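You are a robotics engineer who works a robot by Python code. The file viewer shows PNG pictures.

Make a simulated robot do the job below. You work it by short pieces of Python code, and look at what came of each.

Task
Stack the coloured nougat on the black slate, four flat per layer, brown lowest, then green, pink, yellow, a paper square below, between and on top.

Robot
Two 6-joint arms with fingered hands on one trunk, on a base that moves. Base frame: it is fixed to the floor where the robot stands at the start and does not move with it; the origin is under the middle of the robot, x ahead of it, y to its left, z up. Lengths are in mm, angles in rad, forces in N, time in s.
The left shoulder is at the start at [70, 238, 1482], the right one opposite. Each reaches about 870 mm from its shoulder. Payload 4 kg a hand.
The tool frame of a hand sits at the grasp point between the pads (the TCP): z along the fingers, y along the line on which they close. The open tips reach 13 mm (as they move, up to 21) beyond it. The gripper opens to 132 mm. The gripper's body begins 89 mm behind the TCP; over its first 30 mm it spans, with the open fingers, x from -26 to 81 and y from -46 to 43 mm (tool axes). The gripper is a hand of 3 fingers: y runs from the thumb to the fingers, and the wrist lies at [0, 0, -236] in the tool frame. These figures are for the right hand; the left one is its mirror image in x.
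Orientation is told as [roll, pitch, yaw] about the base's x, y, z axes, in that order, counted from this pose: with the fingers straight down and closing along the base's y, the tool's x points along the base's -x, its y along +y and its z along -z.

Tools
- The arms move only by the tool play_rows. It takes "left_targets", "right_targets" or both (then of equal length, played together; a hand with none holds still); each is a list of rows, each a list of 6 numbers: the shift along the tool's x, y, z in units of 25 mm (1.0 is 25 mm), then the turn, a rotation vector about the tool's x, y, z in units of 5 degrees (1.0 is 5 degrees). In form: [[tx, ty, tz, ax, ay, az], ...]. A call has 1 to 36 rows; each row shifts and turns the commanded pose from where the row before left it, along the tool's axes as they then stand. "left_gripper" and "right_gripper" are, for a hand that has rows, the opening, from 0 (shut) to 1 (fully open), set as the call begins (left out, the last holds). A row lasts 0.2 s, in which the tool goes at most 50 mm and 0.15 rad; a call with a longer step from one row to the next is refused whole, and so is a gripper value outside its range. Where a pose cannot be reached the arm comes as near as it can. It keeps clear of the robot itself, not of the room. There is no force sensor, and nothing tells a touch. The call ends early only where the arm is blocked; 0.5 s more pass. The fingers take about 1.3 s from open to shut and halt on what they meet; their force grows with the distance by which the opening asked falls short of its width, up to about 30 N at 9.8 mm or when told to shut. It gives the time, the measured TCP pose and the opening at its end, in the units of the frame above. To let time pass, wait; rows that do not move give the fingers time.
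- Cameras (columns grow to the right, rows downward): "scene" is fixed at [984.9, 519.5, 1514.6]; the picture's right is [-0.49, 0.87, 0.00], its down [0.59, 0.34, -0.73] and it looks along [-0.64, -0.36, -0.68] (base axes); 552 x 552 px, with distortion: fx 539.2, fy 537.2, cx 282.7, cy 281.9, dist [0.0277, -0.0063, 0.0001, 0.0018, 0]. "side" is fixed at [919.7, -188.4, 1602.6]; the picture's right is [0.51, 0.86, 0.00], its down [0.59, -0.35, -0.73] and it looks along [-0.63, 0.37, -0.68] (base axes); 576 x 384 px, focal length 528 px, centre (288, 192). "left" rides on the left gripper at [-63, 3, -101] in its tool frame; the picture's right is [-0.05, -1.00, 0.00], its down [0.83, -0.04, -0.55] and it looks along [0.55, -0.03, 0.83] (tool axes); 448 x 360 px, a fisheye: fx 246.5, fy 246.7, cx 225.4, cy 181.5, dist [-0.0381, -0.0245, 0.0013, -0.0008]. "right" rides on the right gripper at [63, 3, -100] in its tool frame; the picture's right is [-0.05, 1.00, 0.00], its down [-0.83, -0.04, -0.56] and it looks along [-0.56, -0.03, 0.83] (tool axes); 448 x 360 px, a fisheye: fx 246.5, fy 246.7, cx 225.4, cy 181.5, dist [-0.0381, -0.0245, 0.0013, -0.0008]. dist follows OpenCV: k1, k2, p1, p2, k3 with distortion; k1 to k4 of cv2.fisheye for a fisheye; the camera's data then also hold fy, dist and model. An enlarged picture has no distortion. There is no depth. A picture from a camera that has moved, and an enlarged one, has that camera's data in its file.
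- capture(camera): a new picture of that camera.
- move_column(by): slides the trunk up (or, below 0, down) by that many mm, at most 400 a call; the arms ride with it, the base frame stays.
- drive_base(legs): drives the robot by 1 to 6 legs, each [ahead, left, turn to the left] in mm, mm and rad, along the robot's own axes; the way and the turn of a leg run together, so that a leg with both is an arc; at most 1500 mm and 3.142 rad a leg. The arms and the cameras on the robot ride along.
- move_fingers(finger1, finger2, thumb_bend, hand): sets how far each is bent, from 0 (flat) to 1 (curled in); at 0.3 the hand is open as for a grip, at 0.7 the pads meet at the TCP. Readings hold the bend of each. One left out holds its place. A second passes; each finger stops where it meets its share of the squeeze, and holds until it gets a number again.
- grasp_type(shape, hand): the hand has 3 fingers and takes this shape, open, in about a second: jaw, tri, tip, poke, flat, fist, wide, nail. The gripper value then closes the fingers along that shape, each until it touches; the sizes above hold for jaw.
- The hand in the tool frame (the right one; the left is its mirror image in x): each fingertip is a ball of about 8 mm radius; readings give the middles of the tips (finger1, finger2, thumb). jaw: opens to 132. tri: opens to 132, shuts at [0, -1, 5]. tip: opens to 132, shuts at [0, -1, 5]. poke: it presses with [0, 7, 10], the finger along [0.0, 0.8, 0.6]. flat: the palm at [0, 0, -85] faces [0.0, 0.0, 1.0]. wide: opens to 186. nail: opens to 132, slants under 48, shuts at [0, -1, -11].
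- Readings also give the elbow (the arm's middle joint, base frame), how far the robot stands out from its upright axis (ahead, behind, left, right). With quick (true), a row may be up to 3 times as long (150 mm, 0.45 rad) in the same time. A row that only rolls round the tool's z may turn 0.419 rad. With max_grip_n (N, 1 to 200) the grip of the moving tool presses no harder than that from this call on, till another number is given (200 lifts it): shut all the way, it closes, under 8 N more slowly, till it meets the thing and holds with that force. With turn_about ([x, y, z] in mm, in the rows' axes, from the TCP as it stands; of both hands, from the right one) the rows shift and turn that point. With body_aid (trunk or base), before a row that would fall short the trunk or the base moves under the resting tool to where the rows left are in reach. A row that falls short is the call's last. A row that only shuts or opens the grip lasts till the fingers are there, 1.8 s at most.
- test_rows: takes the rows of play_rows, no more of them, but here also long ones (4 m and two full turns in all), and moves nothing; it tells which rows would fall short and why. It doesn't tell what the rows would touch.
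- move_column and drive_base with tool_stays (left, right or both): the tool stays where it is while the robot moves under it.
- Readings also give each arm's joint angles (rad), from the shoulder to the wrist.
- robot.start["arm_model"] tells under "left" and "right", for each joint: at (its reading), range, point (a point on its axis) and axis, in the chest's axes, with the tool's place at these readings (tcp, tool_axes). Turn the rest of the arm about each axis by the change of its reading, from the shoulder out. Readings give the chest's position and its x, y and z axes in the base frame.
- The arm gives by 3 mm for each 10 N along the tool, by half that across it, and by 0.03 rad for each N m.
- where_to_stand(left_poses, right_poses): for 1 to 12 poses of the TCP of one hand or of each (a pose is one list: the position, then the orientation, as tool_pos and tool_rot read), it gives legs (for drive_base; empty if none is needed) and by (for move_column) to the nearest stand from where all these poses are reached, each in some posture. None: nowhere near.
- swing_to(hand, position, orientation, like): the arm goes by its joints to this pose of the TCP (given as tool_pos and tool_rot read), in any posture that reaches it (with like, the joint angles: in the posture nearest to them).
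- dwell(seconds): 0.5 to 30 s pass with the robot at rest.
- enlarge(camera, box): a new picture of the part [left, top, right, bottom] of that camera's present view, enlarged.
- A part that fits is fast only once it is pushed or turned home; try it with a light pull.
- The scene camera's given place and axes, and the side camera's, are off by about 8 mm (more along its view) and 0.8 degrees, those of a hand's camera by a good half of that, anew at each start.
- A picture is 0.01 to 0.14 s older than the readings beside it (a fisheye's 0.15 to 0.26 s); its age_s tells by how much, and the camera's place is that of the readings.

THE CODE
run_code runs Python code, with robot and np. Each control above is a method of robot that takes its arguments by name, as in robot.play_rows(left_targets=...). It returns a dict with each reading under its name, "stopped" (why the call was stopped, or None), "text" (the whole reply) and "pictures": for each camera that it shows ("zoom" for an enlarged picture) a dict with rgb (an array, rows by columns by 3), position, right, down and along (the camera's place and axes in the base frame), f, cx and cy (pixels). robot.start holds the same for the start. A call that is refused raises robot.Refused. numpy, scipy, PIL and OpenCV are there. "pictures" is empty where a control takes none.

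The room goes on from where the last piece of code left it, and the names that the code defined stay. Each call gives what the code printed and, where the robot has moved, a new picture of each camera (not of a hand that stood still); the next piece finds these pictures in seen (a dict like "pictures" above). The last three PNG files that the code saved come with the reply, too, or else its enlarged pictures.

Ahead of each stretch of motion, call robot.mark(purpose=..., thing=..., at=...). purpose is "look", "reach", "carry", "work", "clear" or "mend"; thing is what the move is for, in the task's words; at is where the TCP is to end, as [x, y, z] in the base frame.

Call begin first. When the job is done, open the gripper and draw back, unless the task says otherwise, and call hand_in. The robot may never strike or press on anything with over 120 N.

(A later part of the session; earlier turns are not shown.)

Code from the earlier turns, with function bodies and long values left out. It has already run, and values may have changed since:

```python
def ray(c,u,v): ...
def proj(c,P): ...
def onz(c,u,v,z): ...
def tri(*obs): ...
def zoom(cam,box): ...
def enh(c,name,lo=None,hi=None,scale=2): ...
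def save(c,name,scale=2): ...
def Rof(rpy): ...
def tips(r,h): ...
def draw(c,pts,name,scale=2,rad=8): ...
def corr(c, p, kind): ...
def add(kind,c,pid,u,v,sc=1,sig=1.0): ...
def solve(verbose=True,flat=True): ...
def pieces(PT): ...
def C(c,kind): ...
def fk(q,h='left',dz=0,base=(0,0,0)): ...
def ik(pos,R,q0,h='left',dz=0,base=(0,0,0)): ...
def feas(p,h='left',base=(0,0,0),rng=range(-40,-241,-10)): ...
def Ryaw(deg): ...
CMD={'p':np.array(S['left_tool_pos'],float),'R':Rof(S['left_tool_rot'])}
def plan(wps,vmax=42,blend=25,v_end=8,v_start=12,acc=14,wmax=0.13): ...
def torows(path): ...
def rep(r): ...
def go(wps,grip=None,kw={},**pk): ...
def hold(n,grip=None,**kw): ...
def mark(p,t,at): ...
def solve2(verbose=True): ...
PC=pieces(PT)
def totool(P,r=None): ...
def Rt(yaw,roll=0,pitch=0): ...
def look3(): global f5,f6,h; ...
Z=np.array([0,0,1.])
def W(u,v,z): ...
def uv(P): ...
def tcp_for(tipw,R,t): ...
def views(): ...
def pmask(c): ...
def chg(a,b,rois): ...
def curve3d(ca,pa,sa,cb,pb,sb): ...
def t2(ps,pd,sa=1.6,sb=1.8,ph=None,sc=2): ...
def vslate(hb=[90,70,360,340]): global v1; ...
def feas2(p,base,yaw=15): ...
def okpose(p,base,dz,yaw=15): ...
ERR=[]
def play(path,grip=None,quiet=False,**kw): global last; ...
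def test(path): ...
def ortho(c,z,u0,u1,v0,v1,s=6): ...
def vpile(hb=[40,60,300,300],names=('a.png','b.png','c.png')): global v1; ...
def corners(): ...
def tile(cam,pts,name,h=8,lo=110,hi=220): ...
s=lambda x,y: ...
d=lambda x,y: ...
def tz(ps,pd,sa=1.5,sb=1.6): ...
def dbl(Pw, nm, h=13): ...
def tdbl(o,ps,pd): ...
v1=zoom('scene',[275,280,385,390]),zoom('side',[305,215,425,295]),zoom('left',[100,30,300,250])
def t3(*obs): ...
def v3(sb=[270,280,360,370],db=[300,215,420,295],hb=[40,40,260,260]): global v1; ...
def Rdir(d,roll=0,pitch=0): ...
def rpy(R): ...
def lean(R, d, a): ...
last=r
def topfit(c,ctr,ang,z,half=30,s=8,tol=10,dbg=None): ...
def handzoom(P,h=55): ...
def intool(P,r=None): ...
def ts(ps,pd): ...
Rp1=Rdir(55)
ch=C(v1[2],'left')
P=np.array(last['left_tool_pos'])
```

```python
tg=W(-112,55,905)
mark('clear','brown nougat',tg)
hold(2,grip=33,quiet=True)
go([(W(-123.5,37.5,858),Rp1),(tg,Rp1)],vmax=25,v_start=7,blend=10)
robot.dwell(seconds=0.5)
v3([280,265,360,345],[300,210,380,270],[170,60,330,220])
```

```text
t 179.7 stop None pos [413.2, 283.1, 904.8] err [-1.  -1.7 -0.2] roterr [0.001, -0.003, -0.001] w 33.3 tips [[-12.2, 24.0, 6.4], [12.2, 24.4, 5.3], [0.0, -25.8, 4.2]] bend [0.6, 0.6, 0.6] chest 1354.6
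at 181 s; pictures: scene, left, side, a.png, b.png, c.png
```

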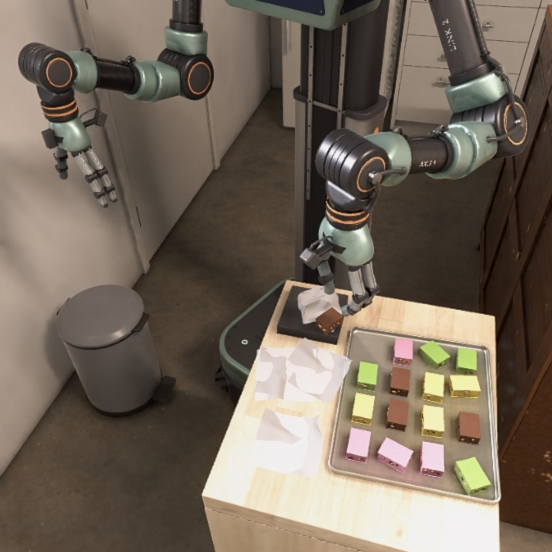

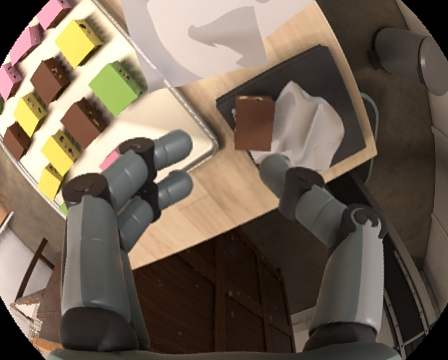

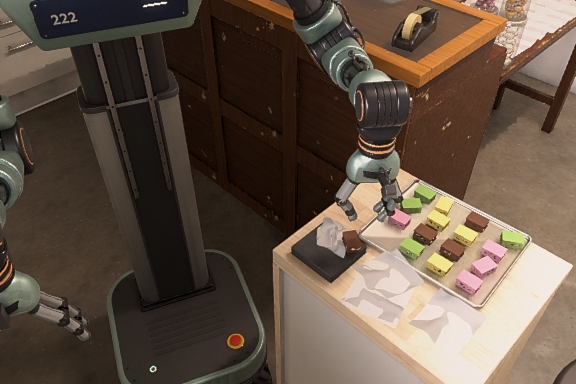

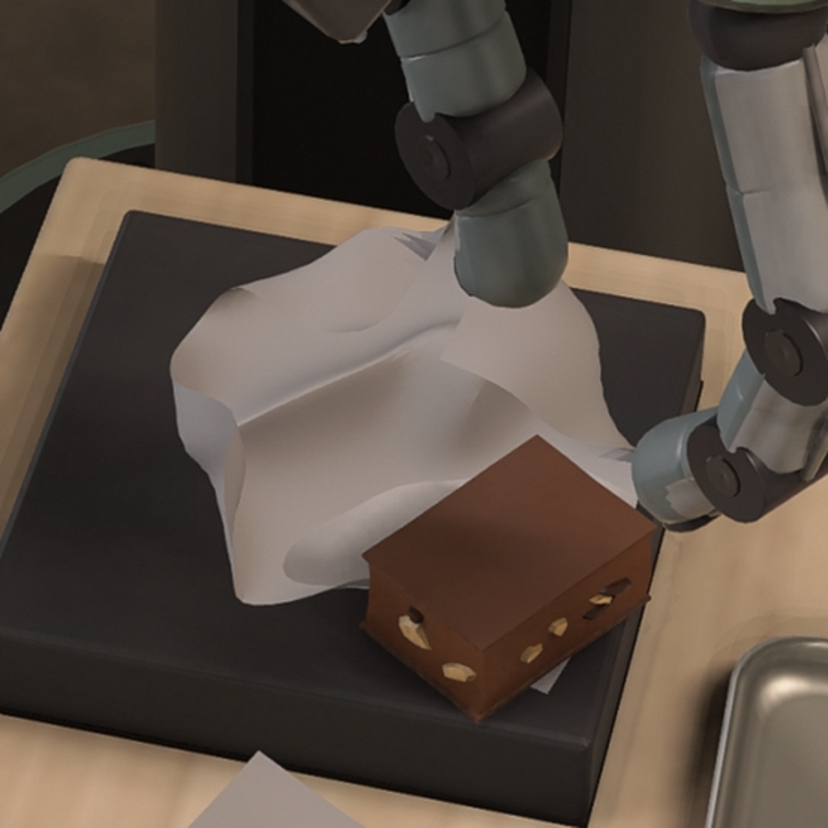

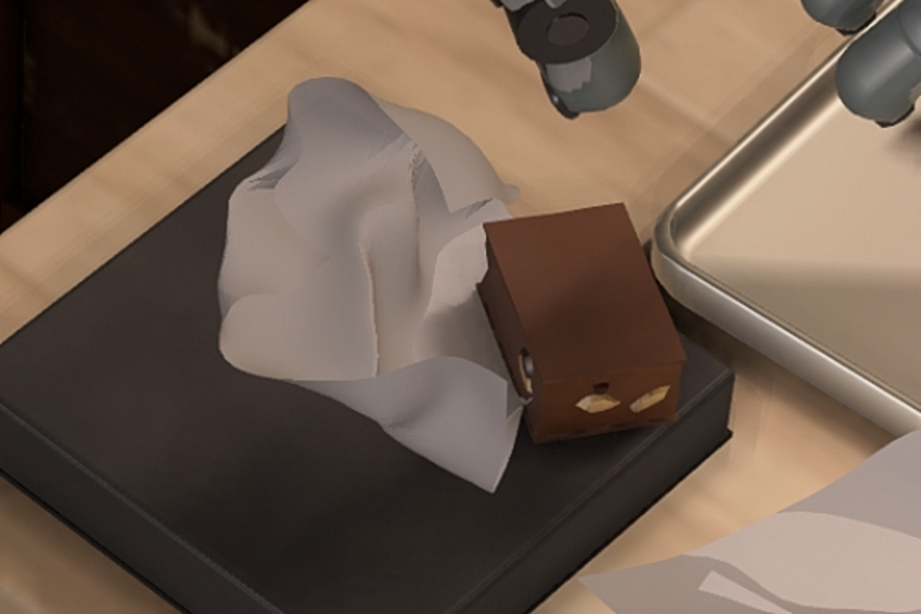

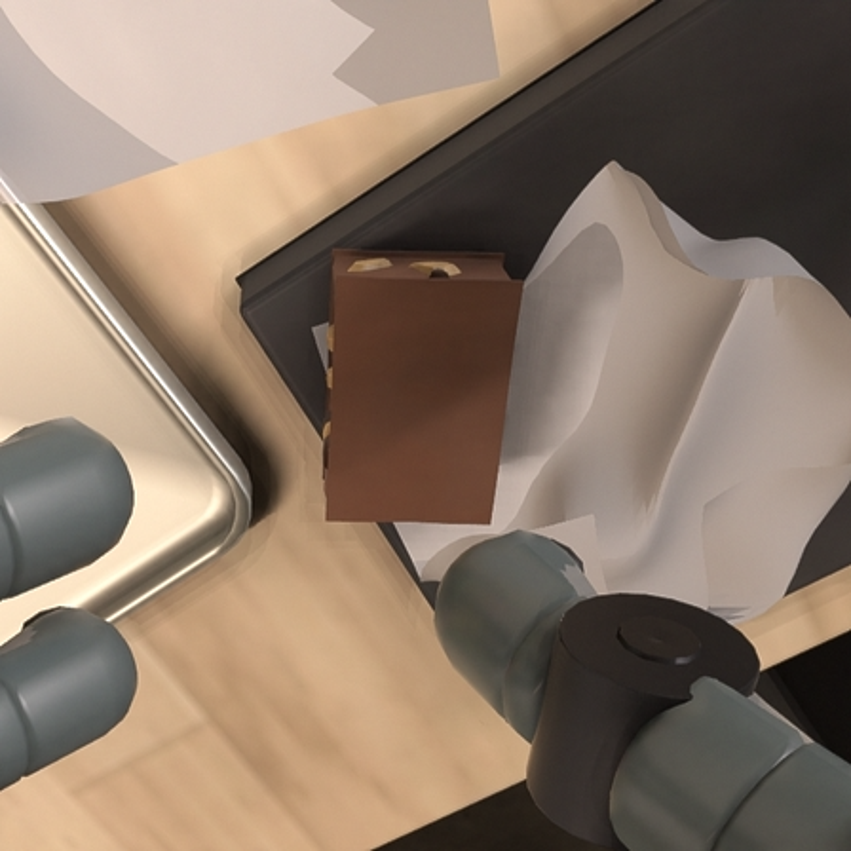

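```python
v3([290,278,350,338],[310,212,365,256],[235,70,355,190])
enh(v1[0],'a.png',70,190,1.5);enh(v1[1],'b.png',70,190,1.6);enh(v1[2],'c.png',80,210,1.9)
```

```text
at 181 s; pictures: a.png, b.png, c.png
```

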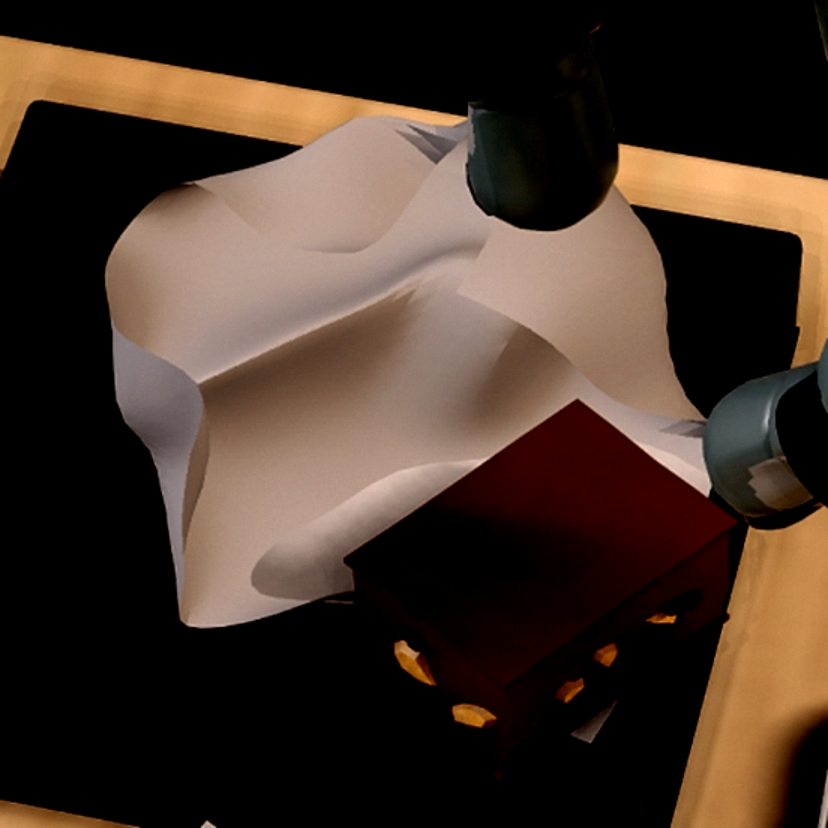

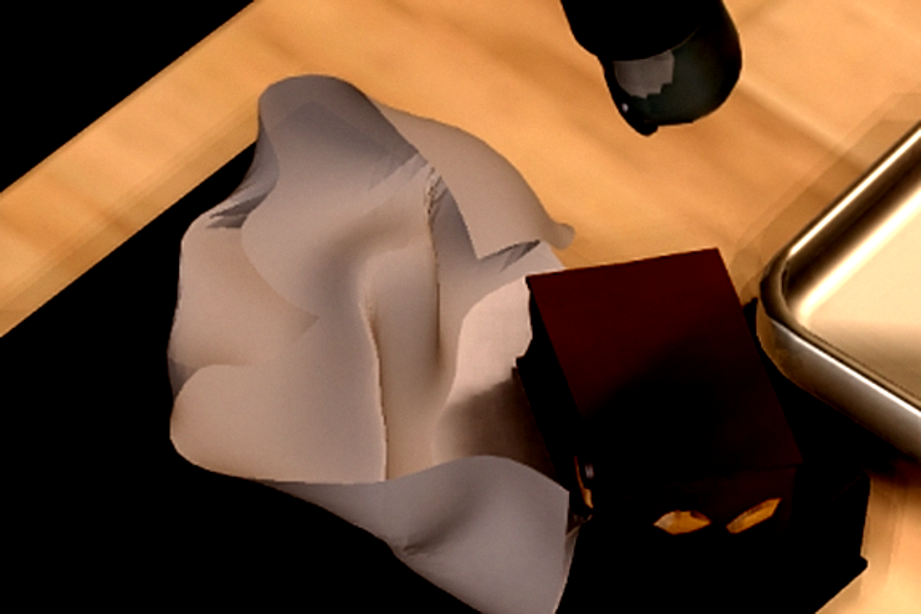

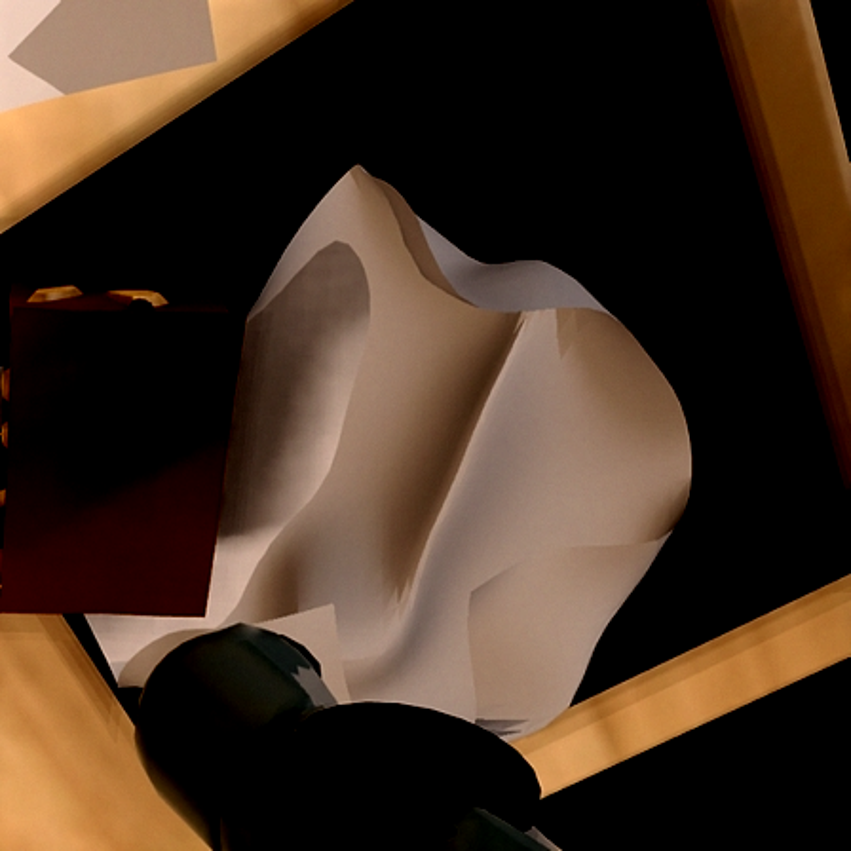

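```python
for n,a,b,c in [('roofcorner',(458,292),(478,258),(333,604)),('dogcorner',(300,250),(318,317),(470,592)),('ridgeR',(198,384),(386,482),(524,312)),('ridgeL',(415,290),(368,305),(400,598)),
 ('A',(185,622),(555,612),(357,165)),('wallc',(186,540),(570,492),(405,240)),('dogfoldR',(193,183),(185,385),(670,535)),('dogfoldN',(425,140),(225,215),(505,728)),('hook',(705,425),(572,235),None),('bulge',(107,270),(175,445),(690,440)),('kink',(118,400),(400,552),(500,262))]:
    print(n,end=' ');t2(a,b,1.5,1.6,c,1.9)
cs=C(v1[0],'scene');print('tab',uv(onz(cs,592/1.5,742/1.5,821)),uv(onz(cs,570/1.5,735/1.5,821)),uv(onz(cs,617/1.5,702/1.5,821)),uv(onz(cs,335/1.5,595/1.5,821)))
ch=C(v1[2],'left')
for p in [(248,320),(340,242),(370,300),(330,475),(235,610),(85,615),(120,685)]: print(p,uv(onz(ch,p[0]/1.9,p[1]/1.9,822)))
for p in [(577,400),(737,520),(507,685),(345,560)]: print('P1',uv(onz(cs,p[0]/1.5,p[1]/1.5,838.3)))
```

```text
roofcorner [-147.5   19.   857.3] [np.float64(0.4), np.float64(0.5), np.float64(0.9)]
dogcorner [-159.1    0.4  849.8] [np.float64(3.5), np.float64(1.4), np.float64(3.3)]
ridgeR [-133.7  -12.6  846.9] [np.float64(2.4), np.float64(2.3), np.float64(3.5)]
ridgeL [-159.5   11.3  844.2] [np.float64(0.5), np.float64(0.8), np.float64(1.2)]
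A [-110.3   -5.7  832.9] [np.float64(1.6), np.float64(1.8), np.float64(0.7)]
wallc [-111.9   -3.9  851.3] [np.float64(5.5), np.float64(3.9), np.float64(2.4)]
dogfoldR [-166.2  -19.6  848.5] [np.float64(1.2), np.float64(0.4), np.float64(0.9)]
dogfoldN [-182.8    7.1  847.9] [np.float64(0.5), np.float64(0.7), np.float64(1.1)]
hook [-155.1   49.6  833.9] [np.float64(0.6), np.float64(0.6)]
bulge [-159.3  -27.   842.3] [np.float64(2.6), np.float64(3.6), np.float64(0.9)]
kink [-127.7  -17.5  844.7] [np.float64(3.4), np.float64(1.5), np.float64(4.1)]
tab [-112.   45.  821.] [-112.5   42.1  821. ] [-119.2   46.6  821. ] [-128.     9.1  821. ]
(248, 320) [-123.1   11.5  822. ]
(340, 242) [-120.6   -2.6  822. ]
(370, 300) [-129.3   -3.   822. ]
(330, 475) [-148.5   11.   822. ]
(235, 610) [-160.3   31.2  822. ]
(85, 615) [-149.1   50.3  822. ]
(120, 685) [-162.4   51.5  822. ]
P1 [-152.    34.1  838.3]
P1 [-136.7   57.1  838.3]
P1 [-103.1   35.6  838.3]
P1 [-118.2   12.2  838.3]
at 181 s; pictures: none, as the robot has not moved
```

```python
print({k:(uv(v['c']).round(1).tolist(),round(v['ang'],1)) for k,v in PC.items()})
for n in ('r1c1','r1c0','r2c1','r2c0'):
    c=handzoom(PC[n]['c'],40);p,a,s=topfit(c,PC[n]['c'],PC[n]['ang'],823,dbg=n+'.png');print(n,uv(p),uv(PC[n]['c']),a,PC[n]['ang'],s)
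print(np.array(ERR)[-8:].round(1))
Rk=Rt(PC['r1c1']['ang']-180);pk=PC['r1c1']['c'].copy();pk[2]=872
path=plan([(W(-75,120,900),Rdir(-20)),(pk,Rk)],blend=30,wmax=0.145);print(len(path));print(test(path))
```

```text
{'r0c0': ([-100.9, 111.3, 823.0], np.float64(19.1)), 'r0c1': ([-103.7, 161.0, 823.0], np.float64(17.5)), 'r0c2': ([-109.6, 211.1, 822.9], np.float64(62.2)), 'r0c3': ([-108.5, 260.9, 823.0], np.float64(15.5)), 'r1c0': ([-40.4, 114.4, 823.0], np.float64(17.4)), 'r1c1': ([-42.9, 164.4, 823.1], np.float64(16.5)), 'r1c2': ([-45.2, 214.3, 823.0], np.float64(15.3)), 'r1c3': ([-59.5, 258.6, 823.0], np.float64(117.2)), 'r2c0': ([20.5, 117.6, 823.0], np.float64(16.4)), 'r2c1': ([17.9, 167.3, 822.9], np.float64(15.6)), 'r2c2': ([15.4, 217.3, 822.9], np.float64(19.0)), 'r2c3': ([12.9, 267.2, 822.7], np.float64(18.1)), 'r3c0': ([81.4, 120.6, 823.0], np.float64(15.6)), 'r3c1': ([83.3, 171.1, 823.1], np.float64(87.4)), 'r3c2': ([76.4, 220.6, 823.0], np.float64(18.9)), 'r3c3': ([87.1, 272.7, 823.1], np.float64(44.9))}
r1c1 [-42.3 163.  823. ] [-42.9 164.4 823.1] 16.72115363233434 16.50800067404761 (np.float64(39.75), np.float64(27.375))
r1c0 [-39.6 113.5 823. ] [-40.4 114.4 823. ] 18.19002403886859 17.422715723778893 (np.float64(39.5), np.float64(27.5))
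r2c1 [ 18.2 166.2 823. ] [ 17.9 167.3 822.9] 15.068567308669598 15.58012317525664 (np.float64(39.25), np.float64(27.75))
r2c0 [ 20.7 116.7 823. ] [ 20.5 117.6 823. ] 16.20092550834097 16.350132930197702 (np.float64(39.5), np.float64(27.625))
[[-1.3 -1.9  0.2 -1.2  3.  -2.2]
 [-2.6 -0.6  1.7 -2.9  2.2 -3. ]
 [-0.2 -1.7 -1.1 -2.9  2.2 -3. ]
 [-0.2 -1.6 -0.8 -2.9  2.2 -3. ]
 [-0.7 -2.3  1.1  0.2 -2.2 -3.7]
 [ 0.4 -2.  -0.1  1.9 -0.7 -0.7]
 [ 0.3 -1.8  0.   1.9 -0.7 -0.7]
 [-1.  -1.7 -0.2  1.2 -2.6 -0.7]]
20
every row is in reach
left fingertips at the last pose, as now bent (base frame): [[448.0, 381.0, 866.0], [472.0, 386.0, 867.0], [446.0, 432.0, 868.0]]
at 181 s; pictures: scene, side, r1c0.png, r2c1.png, r2c0.png
```

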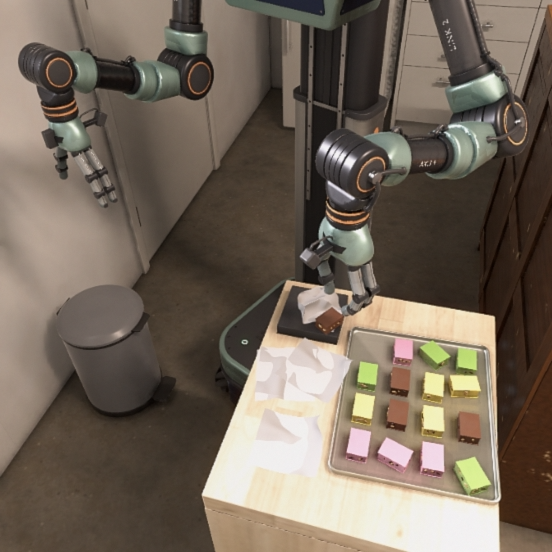

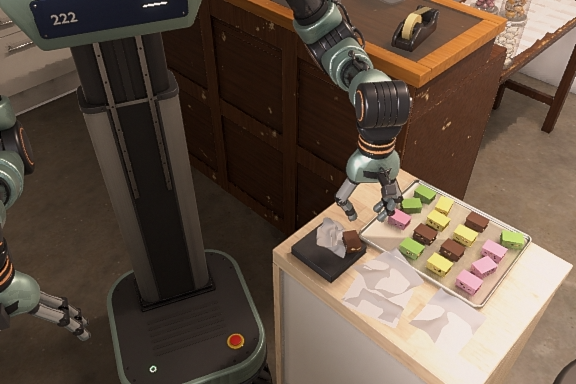

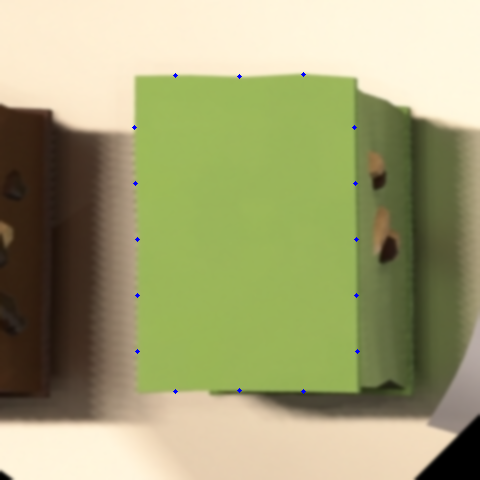

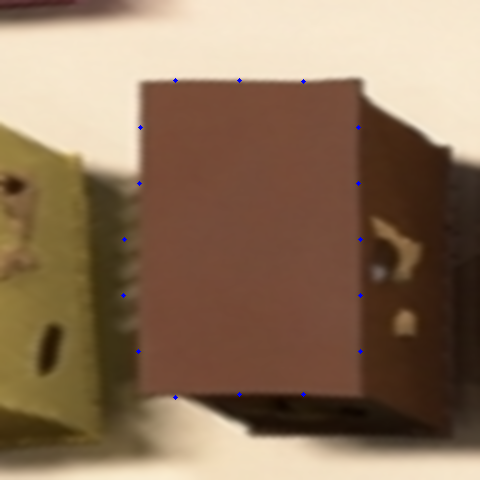

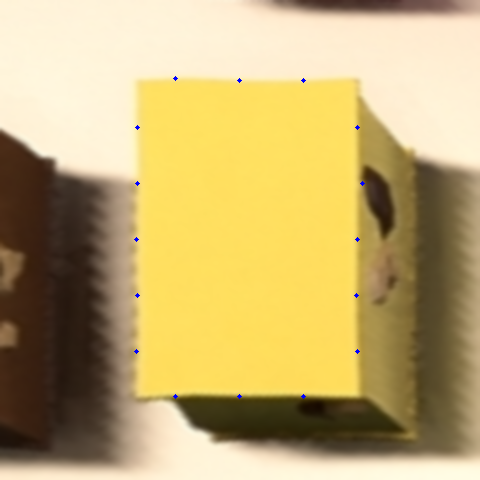

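```python
CMD['p']=CMD['p']+np.array([-0.3,-1.8,0])
pk=W(-42.6,163.7,858)
mark('reach','brown nougat',W(-42.6,163.7,824.8))
go([(W(-75,120,900),Rdir(-20)),(pk+Z*18,Rk),(pk,Rk)],grip=32,blend=[30,12],wmax=0.145)
robot.dwell(seconds=0.5)
c=handzoom(PC['r1c1']['c'],60);p,a,s=topfit(c,PC['r1c1']['c'],PC['r1c1']['ang'],823,dbg='d.png');print(uv(p),a,s,intool(p))
```

```text
t 185.1 stop None pos [453.5, 407.3, 857.0] err [-0.3 -0.2 -1. ] roterr [-0.003, -0.002, -0.002] w 32.6 tips [[-12.3, 23.1, 4.5], [12.4, 23.8, 4.9], [0.5, -25.0, 4.2]] bend [0.61, 0.61, 0.6] chest 1355.7
[-41.5 163.9 823. ] 16.763783704786874 (np.float64(40.0), np.float64(27.625)) [ 1.4 -0.4 34. ]
at 186 s; pictures: scene, left, side, d.png
```

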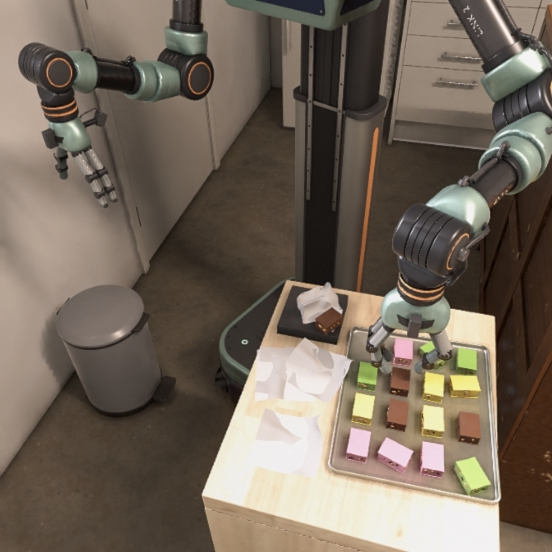

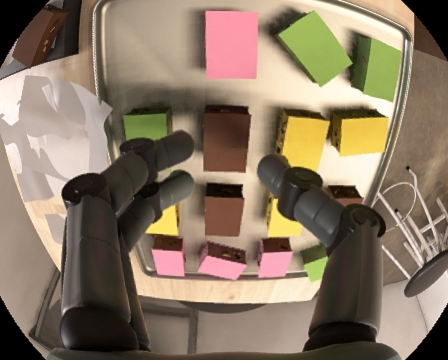

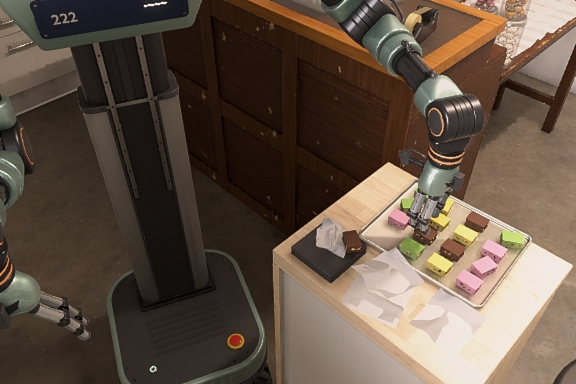

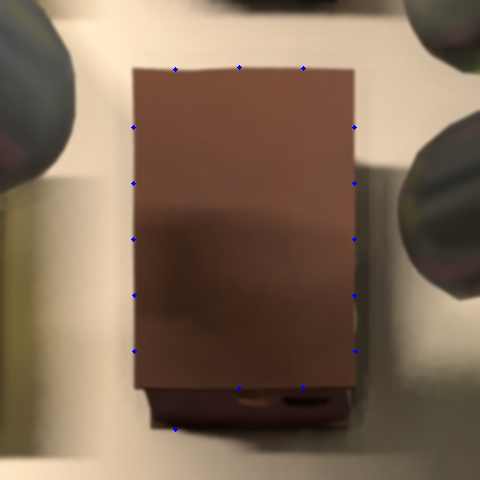

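```python
go([(W(-42,163.9,825.3),Rk)],vmax=20,v_end=5,quiet=True) if False else play(plan([(W(-42,163.9,825.3),Rk)],vmax=20,v_end=5),quiet=True)
hold(2,grip=23,max_grip_n=8)
Rp2=Rdir(-133);tg=W(-158,-13,878)
mark('carry','brown nougat',W(-177,-24,841))
go([(W(-42,163.9,865),Rk),(W(-115,35,897),Rdir(-120)),(tg+Z*10,Rp2),(tg,Rp2)],blend=[22,30,8],v_start=8)
robot.dwell(seconds=0.5)
v3([280,265,360,345],[300,210,380,270],[130,70,330,270])
```

```text
t 187.8 stop None pos [453.4, 407.6, 824.6] err [-0.9 -0.3 -0.7] roterr [-0.003, -0.002, 0.0] w 26.9 tips [[-12.4, 20.2, 4.1], [12.0, 20.1, 4.8], [0.1, -20.8, 2.4]] bend [0.63, 0.63, 0.62] chest 1355.7
t 190.5 stop None pos [386.1, 208.5, 878.5] err [-0.9  1.2  0.5] roterr [-0.001, 0.0, -0.005] w 26.1 tips [[-11.0, 21.0, 5.4], [12.0, 20.1, 4.8], [0.4, -21.0, 4.4]] bend [0.63, 0.63, 0.62] chest 1353.9
at 191 s; pictures: scene, left, side, a.png, b.png, c.png
```

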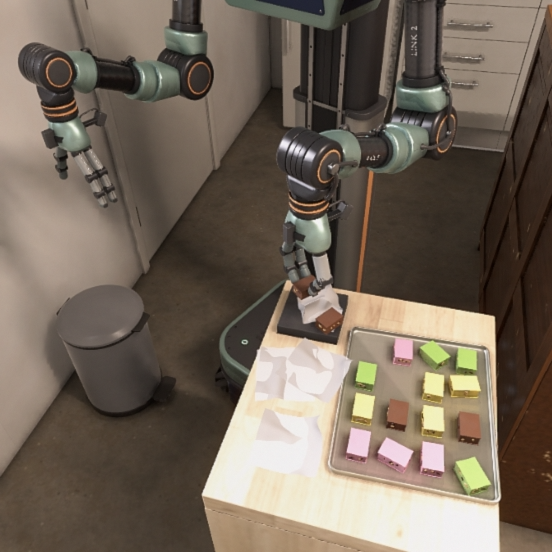

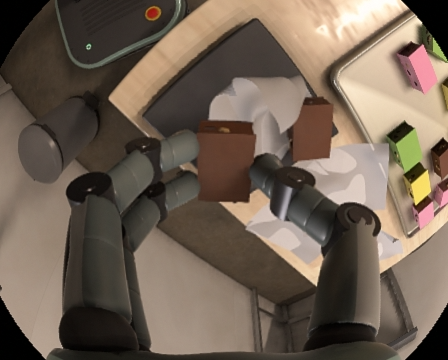

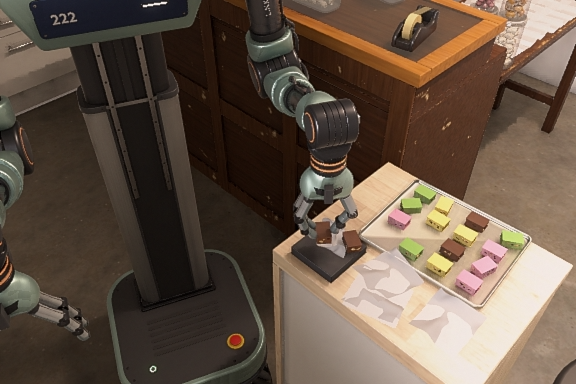

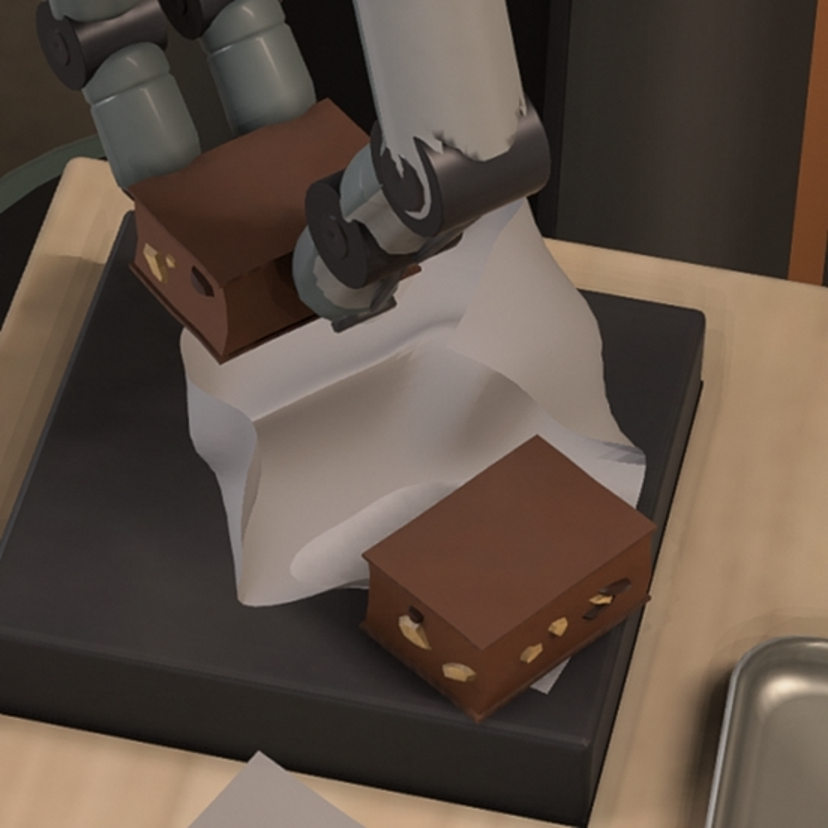

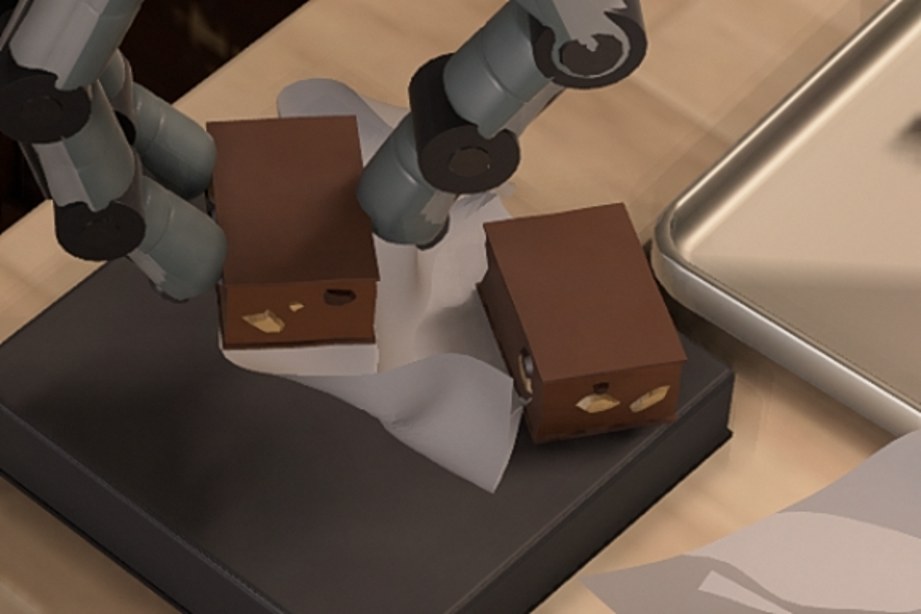

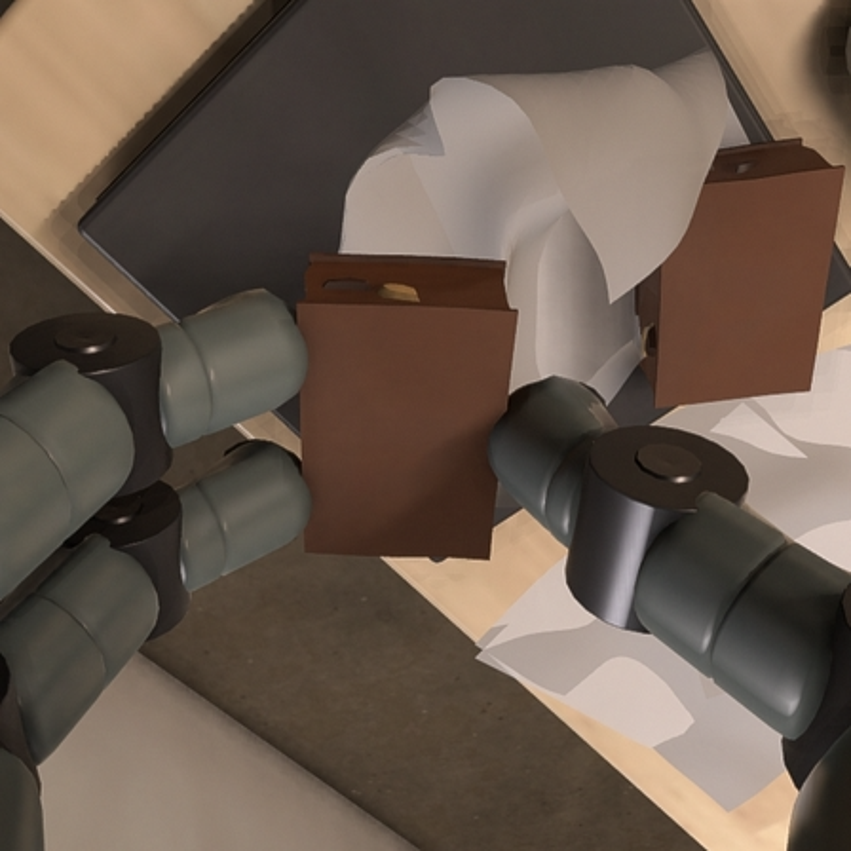

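```python
go([(W(-159,-14,866),Rp2),(W(-167,-21,856),Rp2),(W(-171,-25,848),Rp2)],vmax=9,v_start=6,v_end=4,blend=5)
robot.dwell(seconds=0.5)
v3([275,265,355,345],[295,210,375,270],[130,50,330,250])
```

```text
t 192.6 stop None pos [375.1, 191.3, 847.4] err [-2.3 -1.1 -0.6] roterr [-0.001, 0.0, -0.004] w 26.1 tips [[-11.0, 21.0, 5.4], [12.0, 20.1, 4.8], [0.4, -21.0, 4.4]] bend [0.63, 0.63, 0.62] chest 1353.9
at 193 s; pictures: scene, left, side, a.png, b.png, c.png
```

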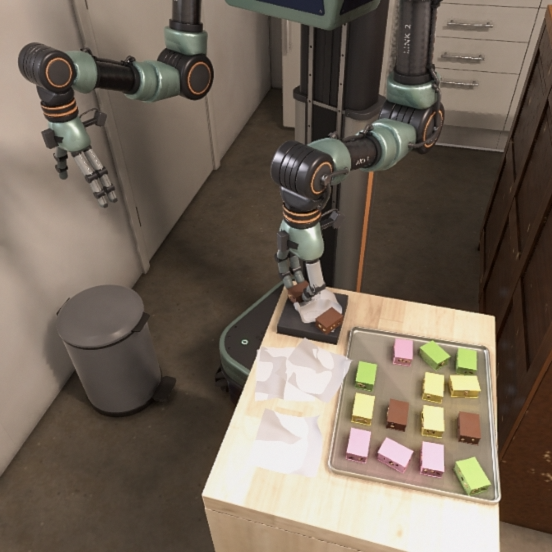

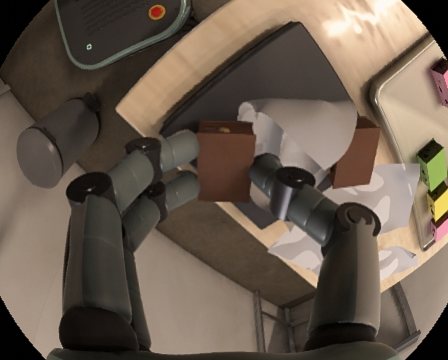

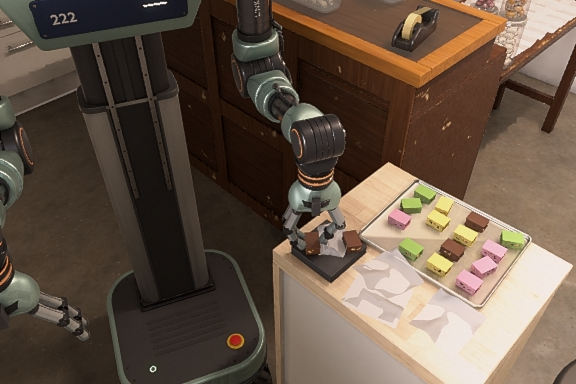

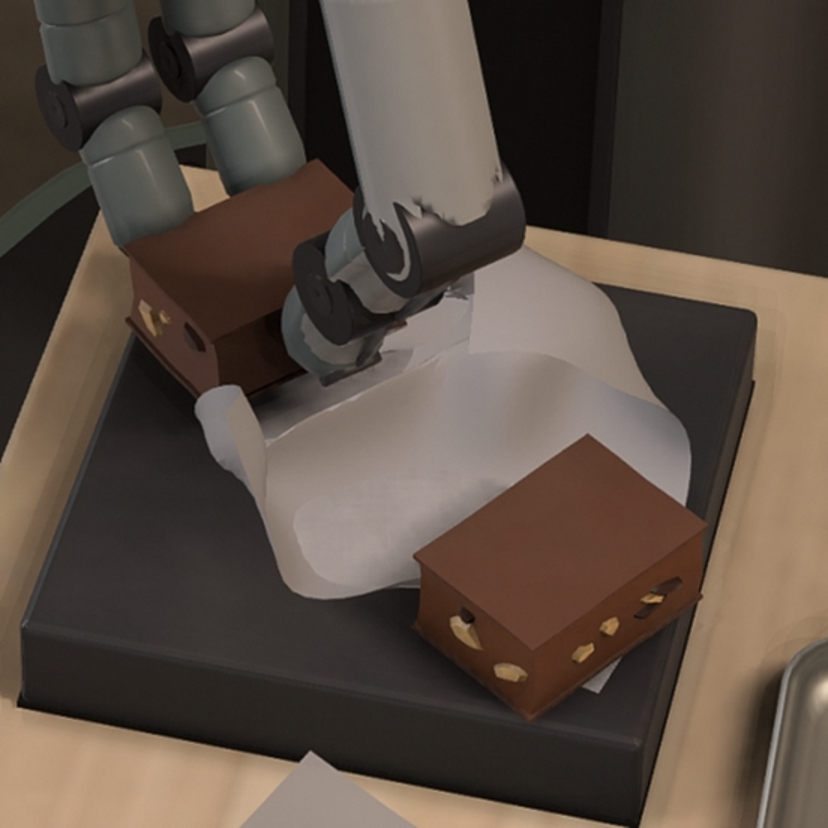

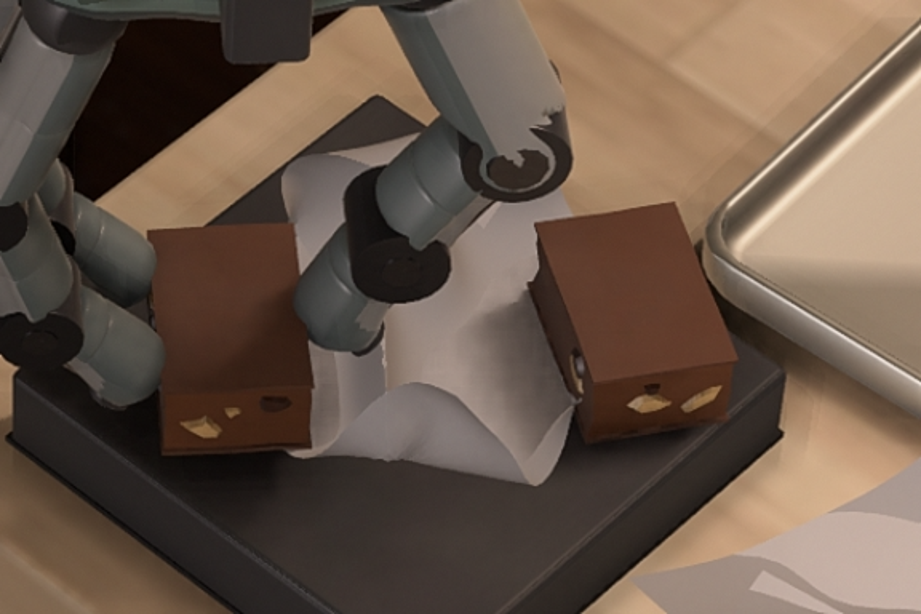

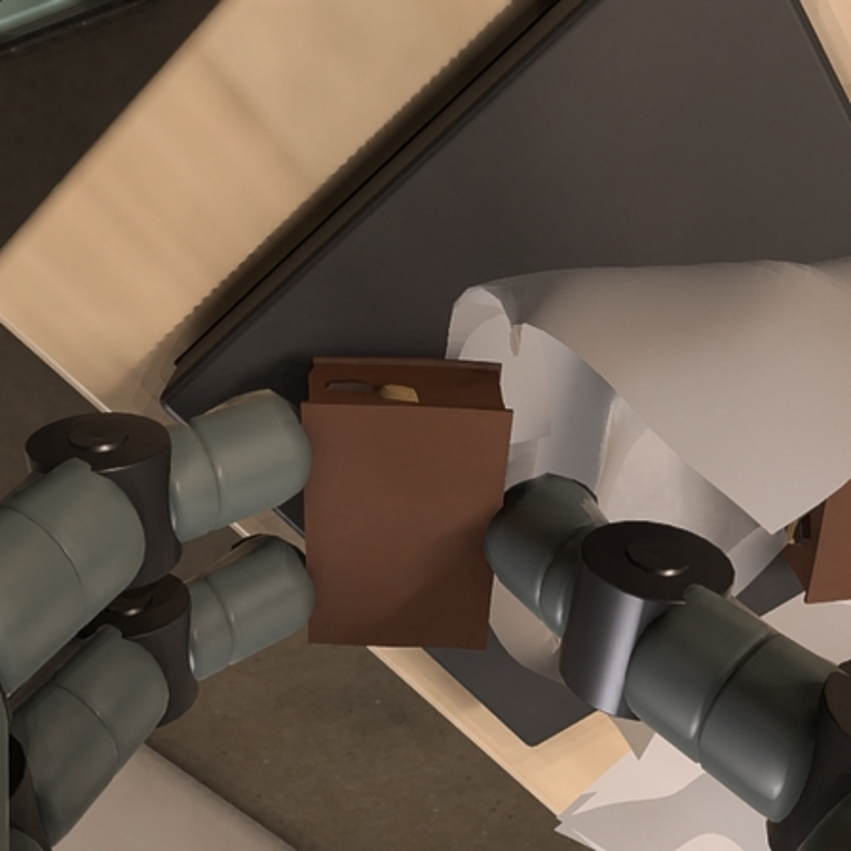

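```python
v3([290,285,345,340],[305,222,360,262],[225,100,335,210])
enh(v1[0],'a.png',60,190,1.5);enh(v1[1],'b.png',60,190,1.6);enh(v1[2],'c.png',70,200,1.9)
print(uv(last['left_tool_pos']))
```

```text
[-173.5  -25.5  847.4]
at 193 s; pictures: a.png, b.png, c.png
```

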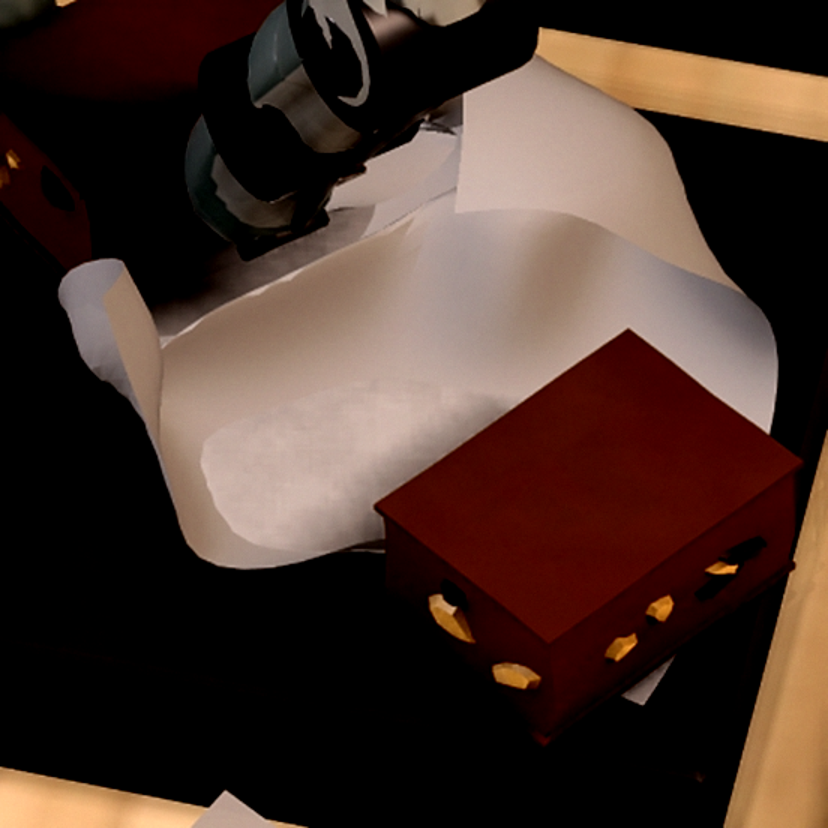

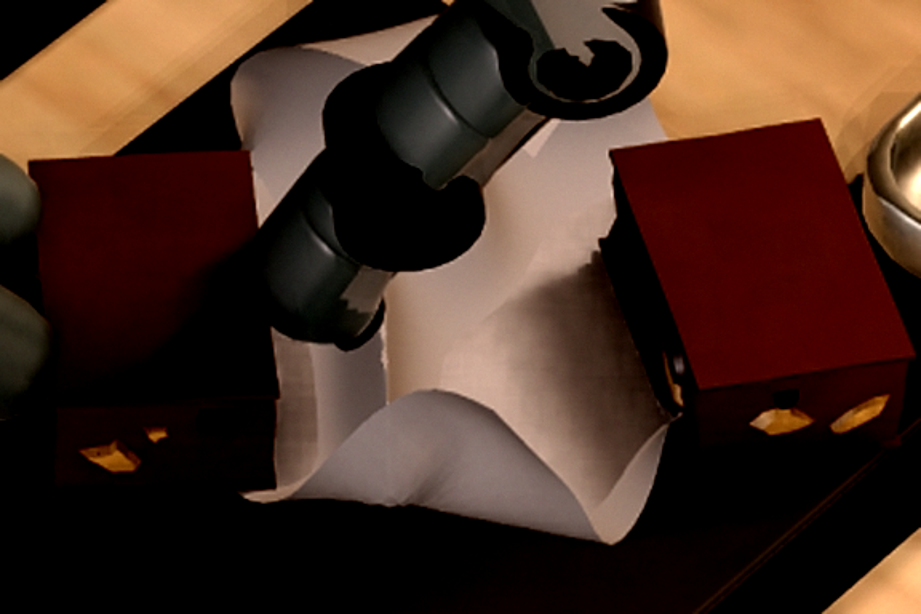

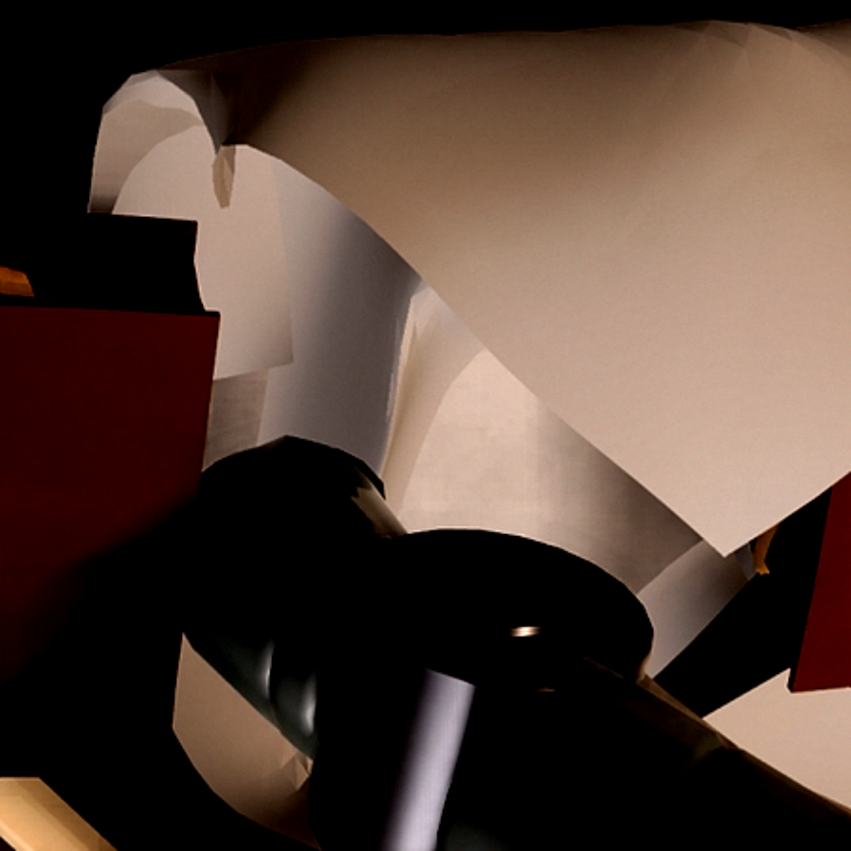

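```python
for n,a,b,c in [('roofcorner',(456,212),(533,157),(725,556)),('ridgeL',(420,213),None,(415,290)),('ridgeR',(163,345),(387,405),None),('A',(200,555),(612,543),None),('walltop',(100,262),(440,390),None),('wallcorner',(105,295),(680,412),None),('dogcorner',(365,172),None,(293,361)),('neartop',(440,115),(240,65),(130,78)),('kink',(100,378),(400,500),(305,785))]:
    print(n,end=' ');t2(a,b,1.5,1.6,c,1.9)
ch=C(v1[2],'left')
for p in [(90,210),(105,105),(175,730),(240,810),(265,400),(490,350),(405,520)]: print(p,uv(onz(ch,p[0]/1.9,p[1]/1.9,824)))
cs=C(v1[0],'scene')
for p in [(205,450),(250,405),(370,378),(270,548),(775,420),(770,330)]: print(p,uv(onz(cs,p[0]/1.5,p[1]/1.5,824)))
```

```text
roofcorner [-147.6   13.9  856.8] [np.float64(0.3), np.float64(0.0), np.float64(0.4)]
ridgeL [-166.4    6.7  836.5] [np.float64(0.3), np.float64(0.3)]
ridgeR [-141.9  -16.8  836.3] [np.float64(2.7), np.float64(2.7)]
A [-114.4   -7.   829. ] [np.float64(0.1), np.float64(0.1)]
walltop [-130.6  -22.6  856.5] [np.float64(0.4), np.float64(0.4)]
wallcorner [-101.5  -16.5  876.8] [np.float64(3.3), np.float64(3.3)]
dogcorner [-168.9   -1.6  839.1] [np.float64(0.9), np.float64(0.9)]
neartop [-189.7    5.1  838.7] [np.float64(6.3), np.float64(6.8), np.float64(4.8)]
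kink [-133.4  -24.4  835.3] [np.float64(1.3), np.float64(0.5), np.float64(1.0)]
(90, 210) [-182.3   -9.4  824. ]
(105, 105) [-187.9   -3.5  824. ]
(175, 730) [-137.8  -34.9  824. ]
(240, 810) [-125.8  -36.   824. ]
(265, 400) [-160.2   -8.5  824. ]
(490, 350) [-152.    8.  824.]
(405, 520) [-142.9   -5.9  824. ]
(205, 450) [-135.   -11.4  824. ]
(250, 405) [-143.2   -8.1  824. ]
(370, 378) [-150.9    4.3  824. ]
(270, 548) [-121.9   -0.6  824. ]
(775, 420) [-156.    50.9  824. ]
(770, 330) [-170.1   47.6  824. ]
at 193 s; pictures: none, as the robot has not moved
```

```python
mark('work','paper square',W(-181,-38,840.4))
go([(W(-169.5,-22.5,840.6),Rp2)],vmax=6,v_start=5,v_end=3)
go([(W(-180,-37,840.4),Rp2)],vmax=6,v_start=4,v_end=3)
robot.dwell(seconds=0.5)
v3([275,265,355,345],[295,210,375,270],[180,50,380,250])
```

```text
t 193.9 stop None pos [377.2, 195.3, 840.7] err [-1.1  0.1  0.1] roterr [-0.002, 0.001, -0.004] w 25.7 tips [[-11.0, 21.0, 5.4], [12.0, 20.1, 4.8], [0.3, -20.3, 3.9]] bend [0.62, 0.63, 0.62] chest 1353.9
t 195.1 stop None pos [370.4, 179.9, 841.0] err [-1.4  1.4  0.6] roterr [-0.001, 0.0, -0.004] w 25.6 tips [[-11.0, 21.0, 5.4], [12.0, 20.1, 4.8], [-0.4, -20.7, 3.8]] bend [0.63, 0.63, 0.62] chest 1353.9
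at 196 s; pictures: scene, left, side, a.png, b.png, c.png
```

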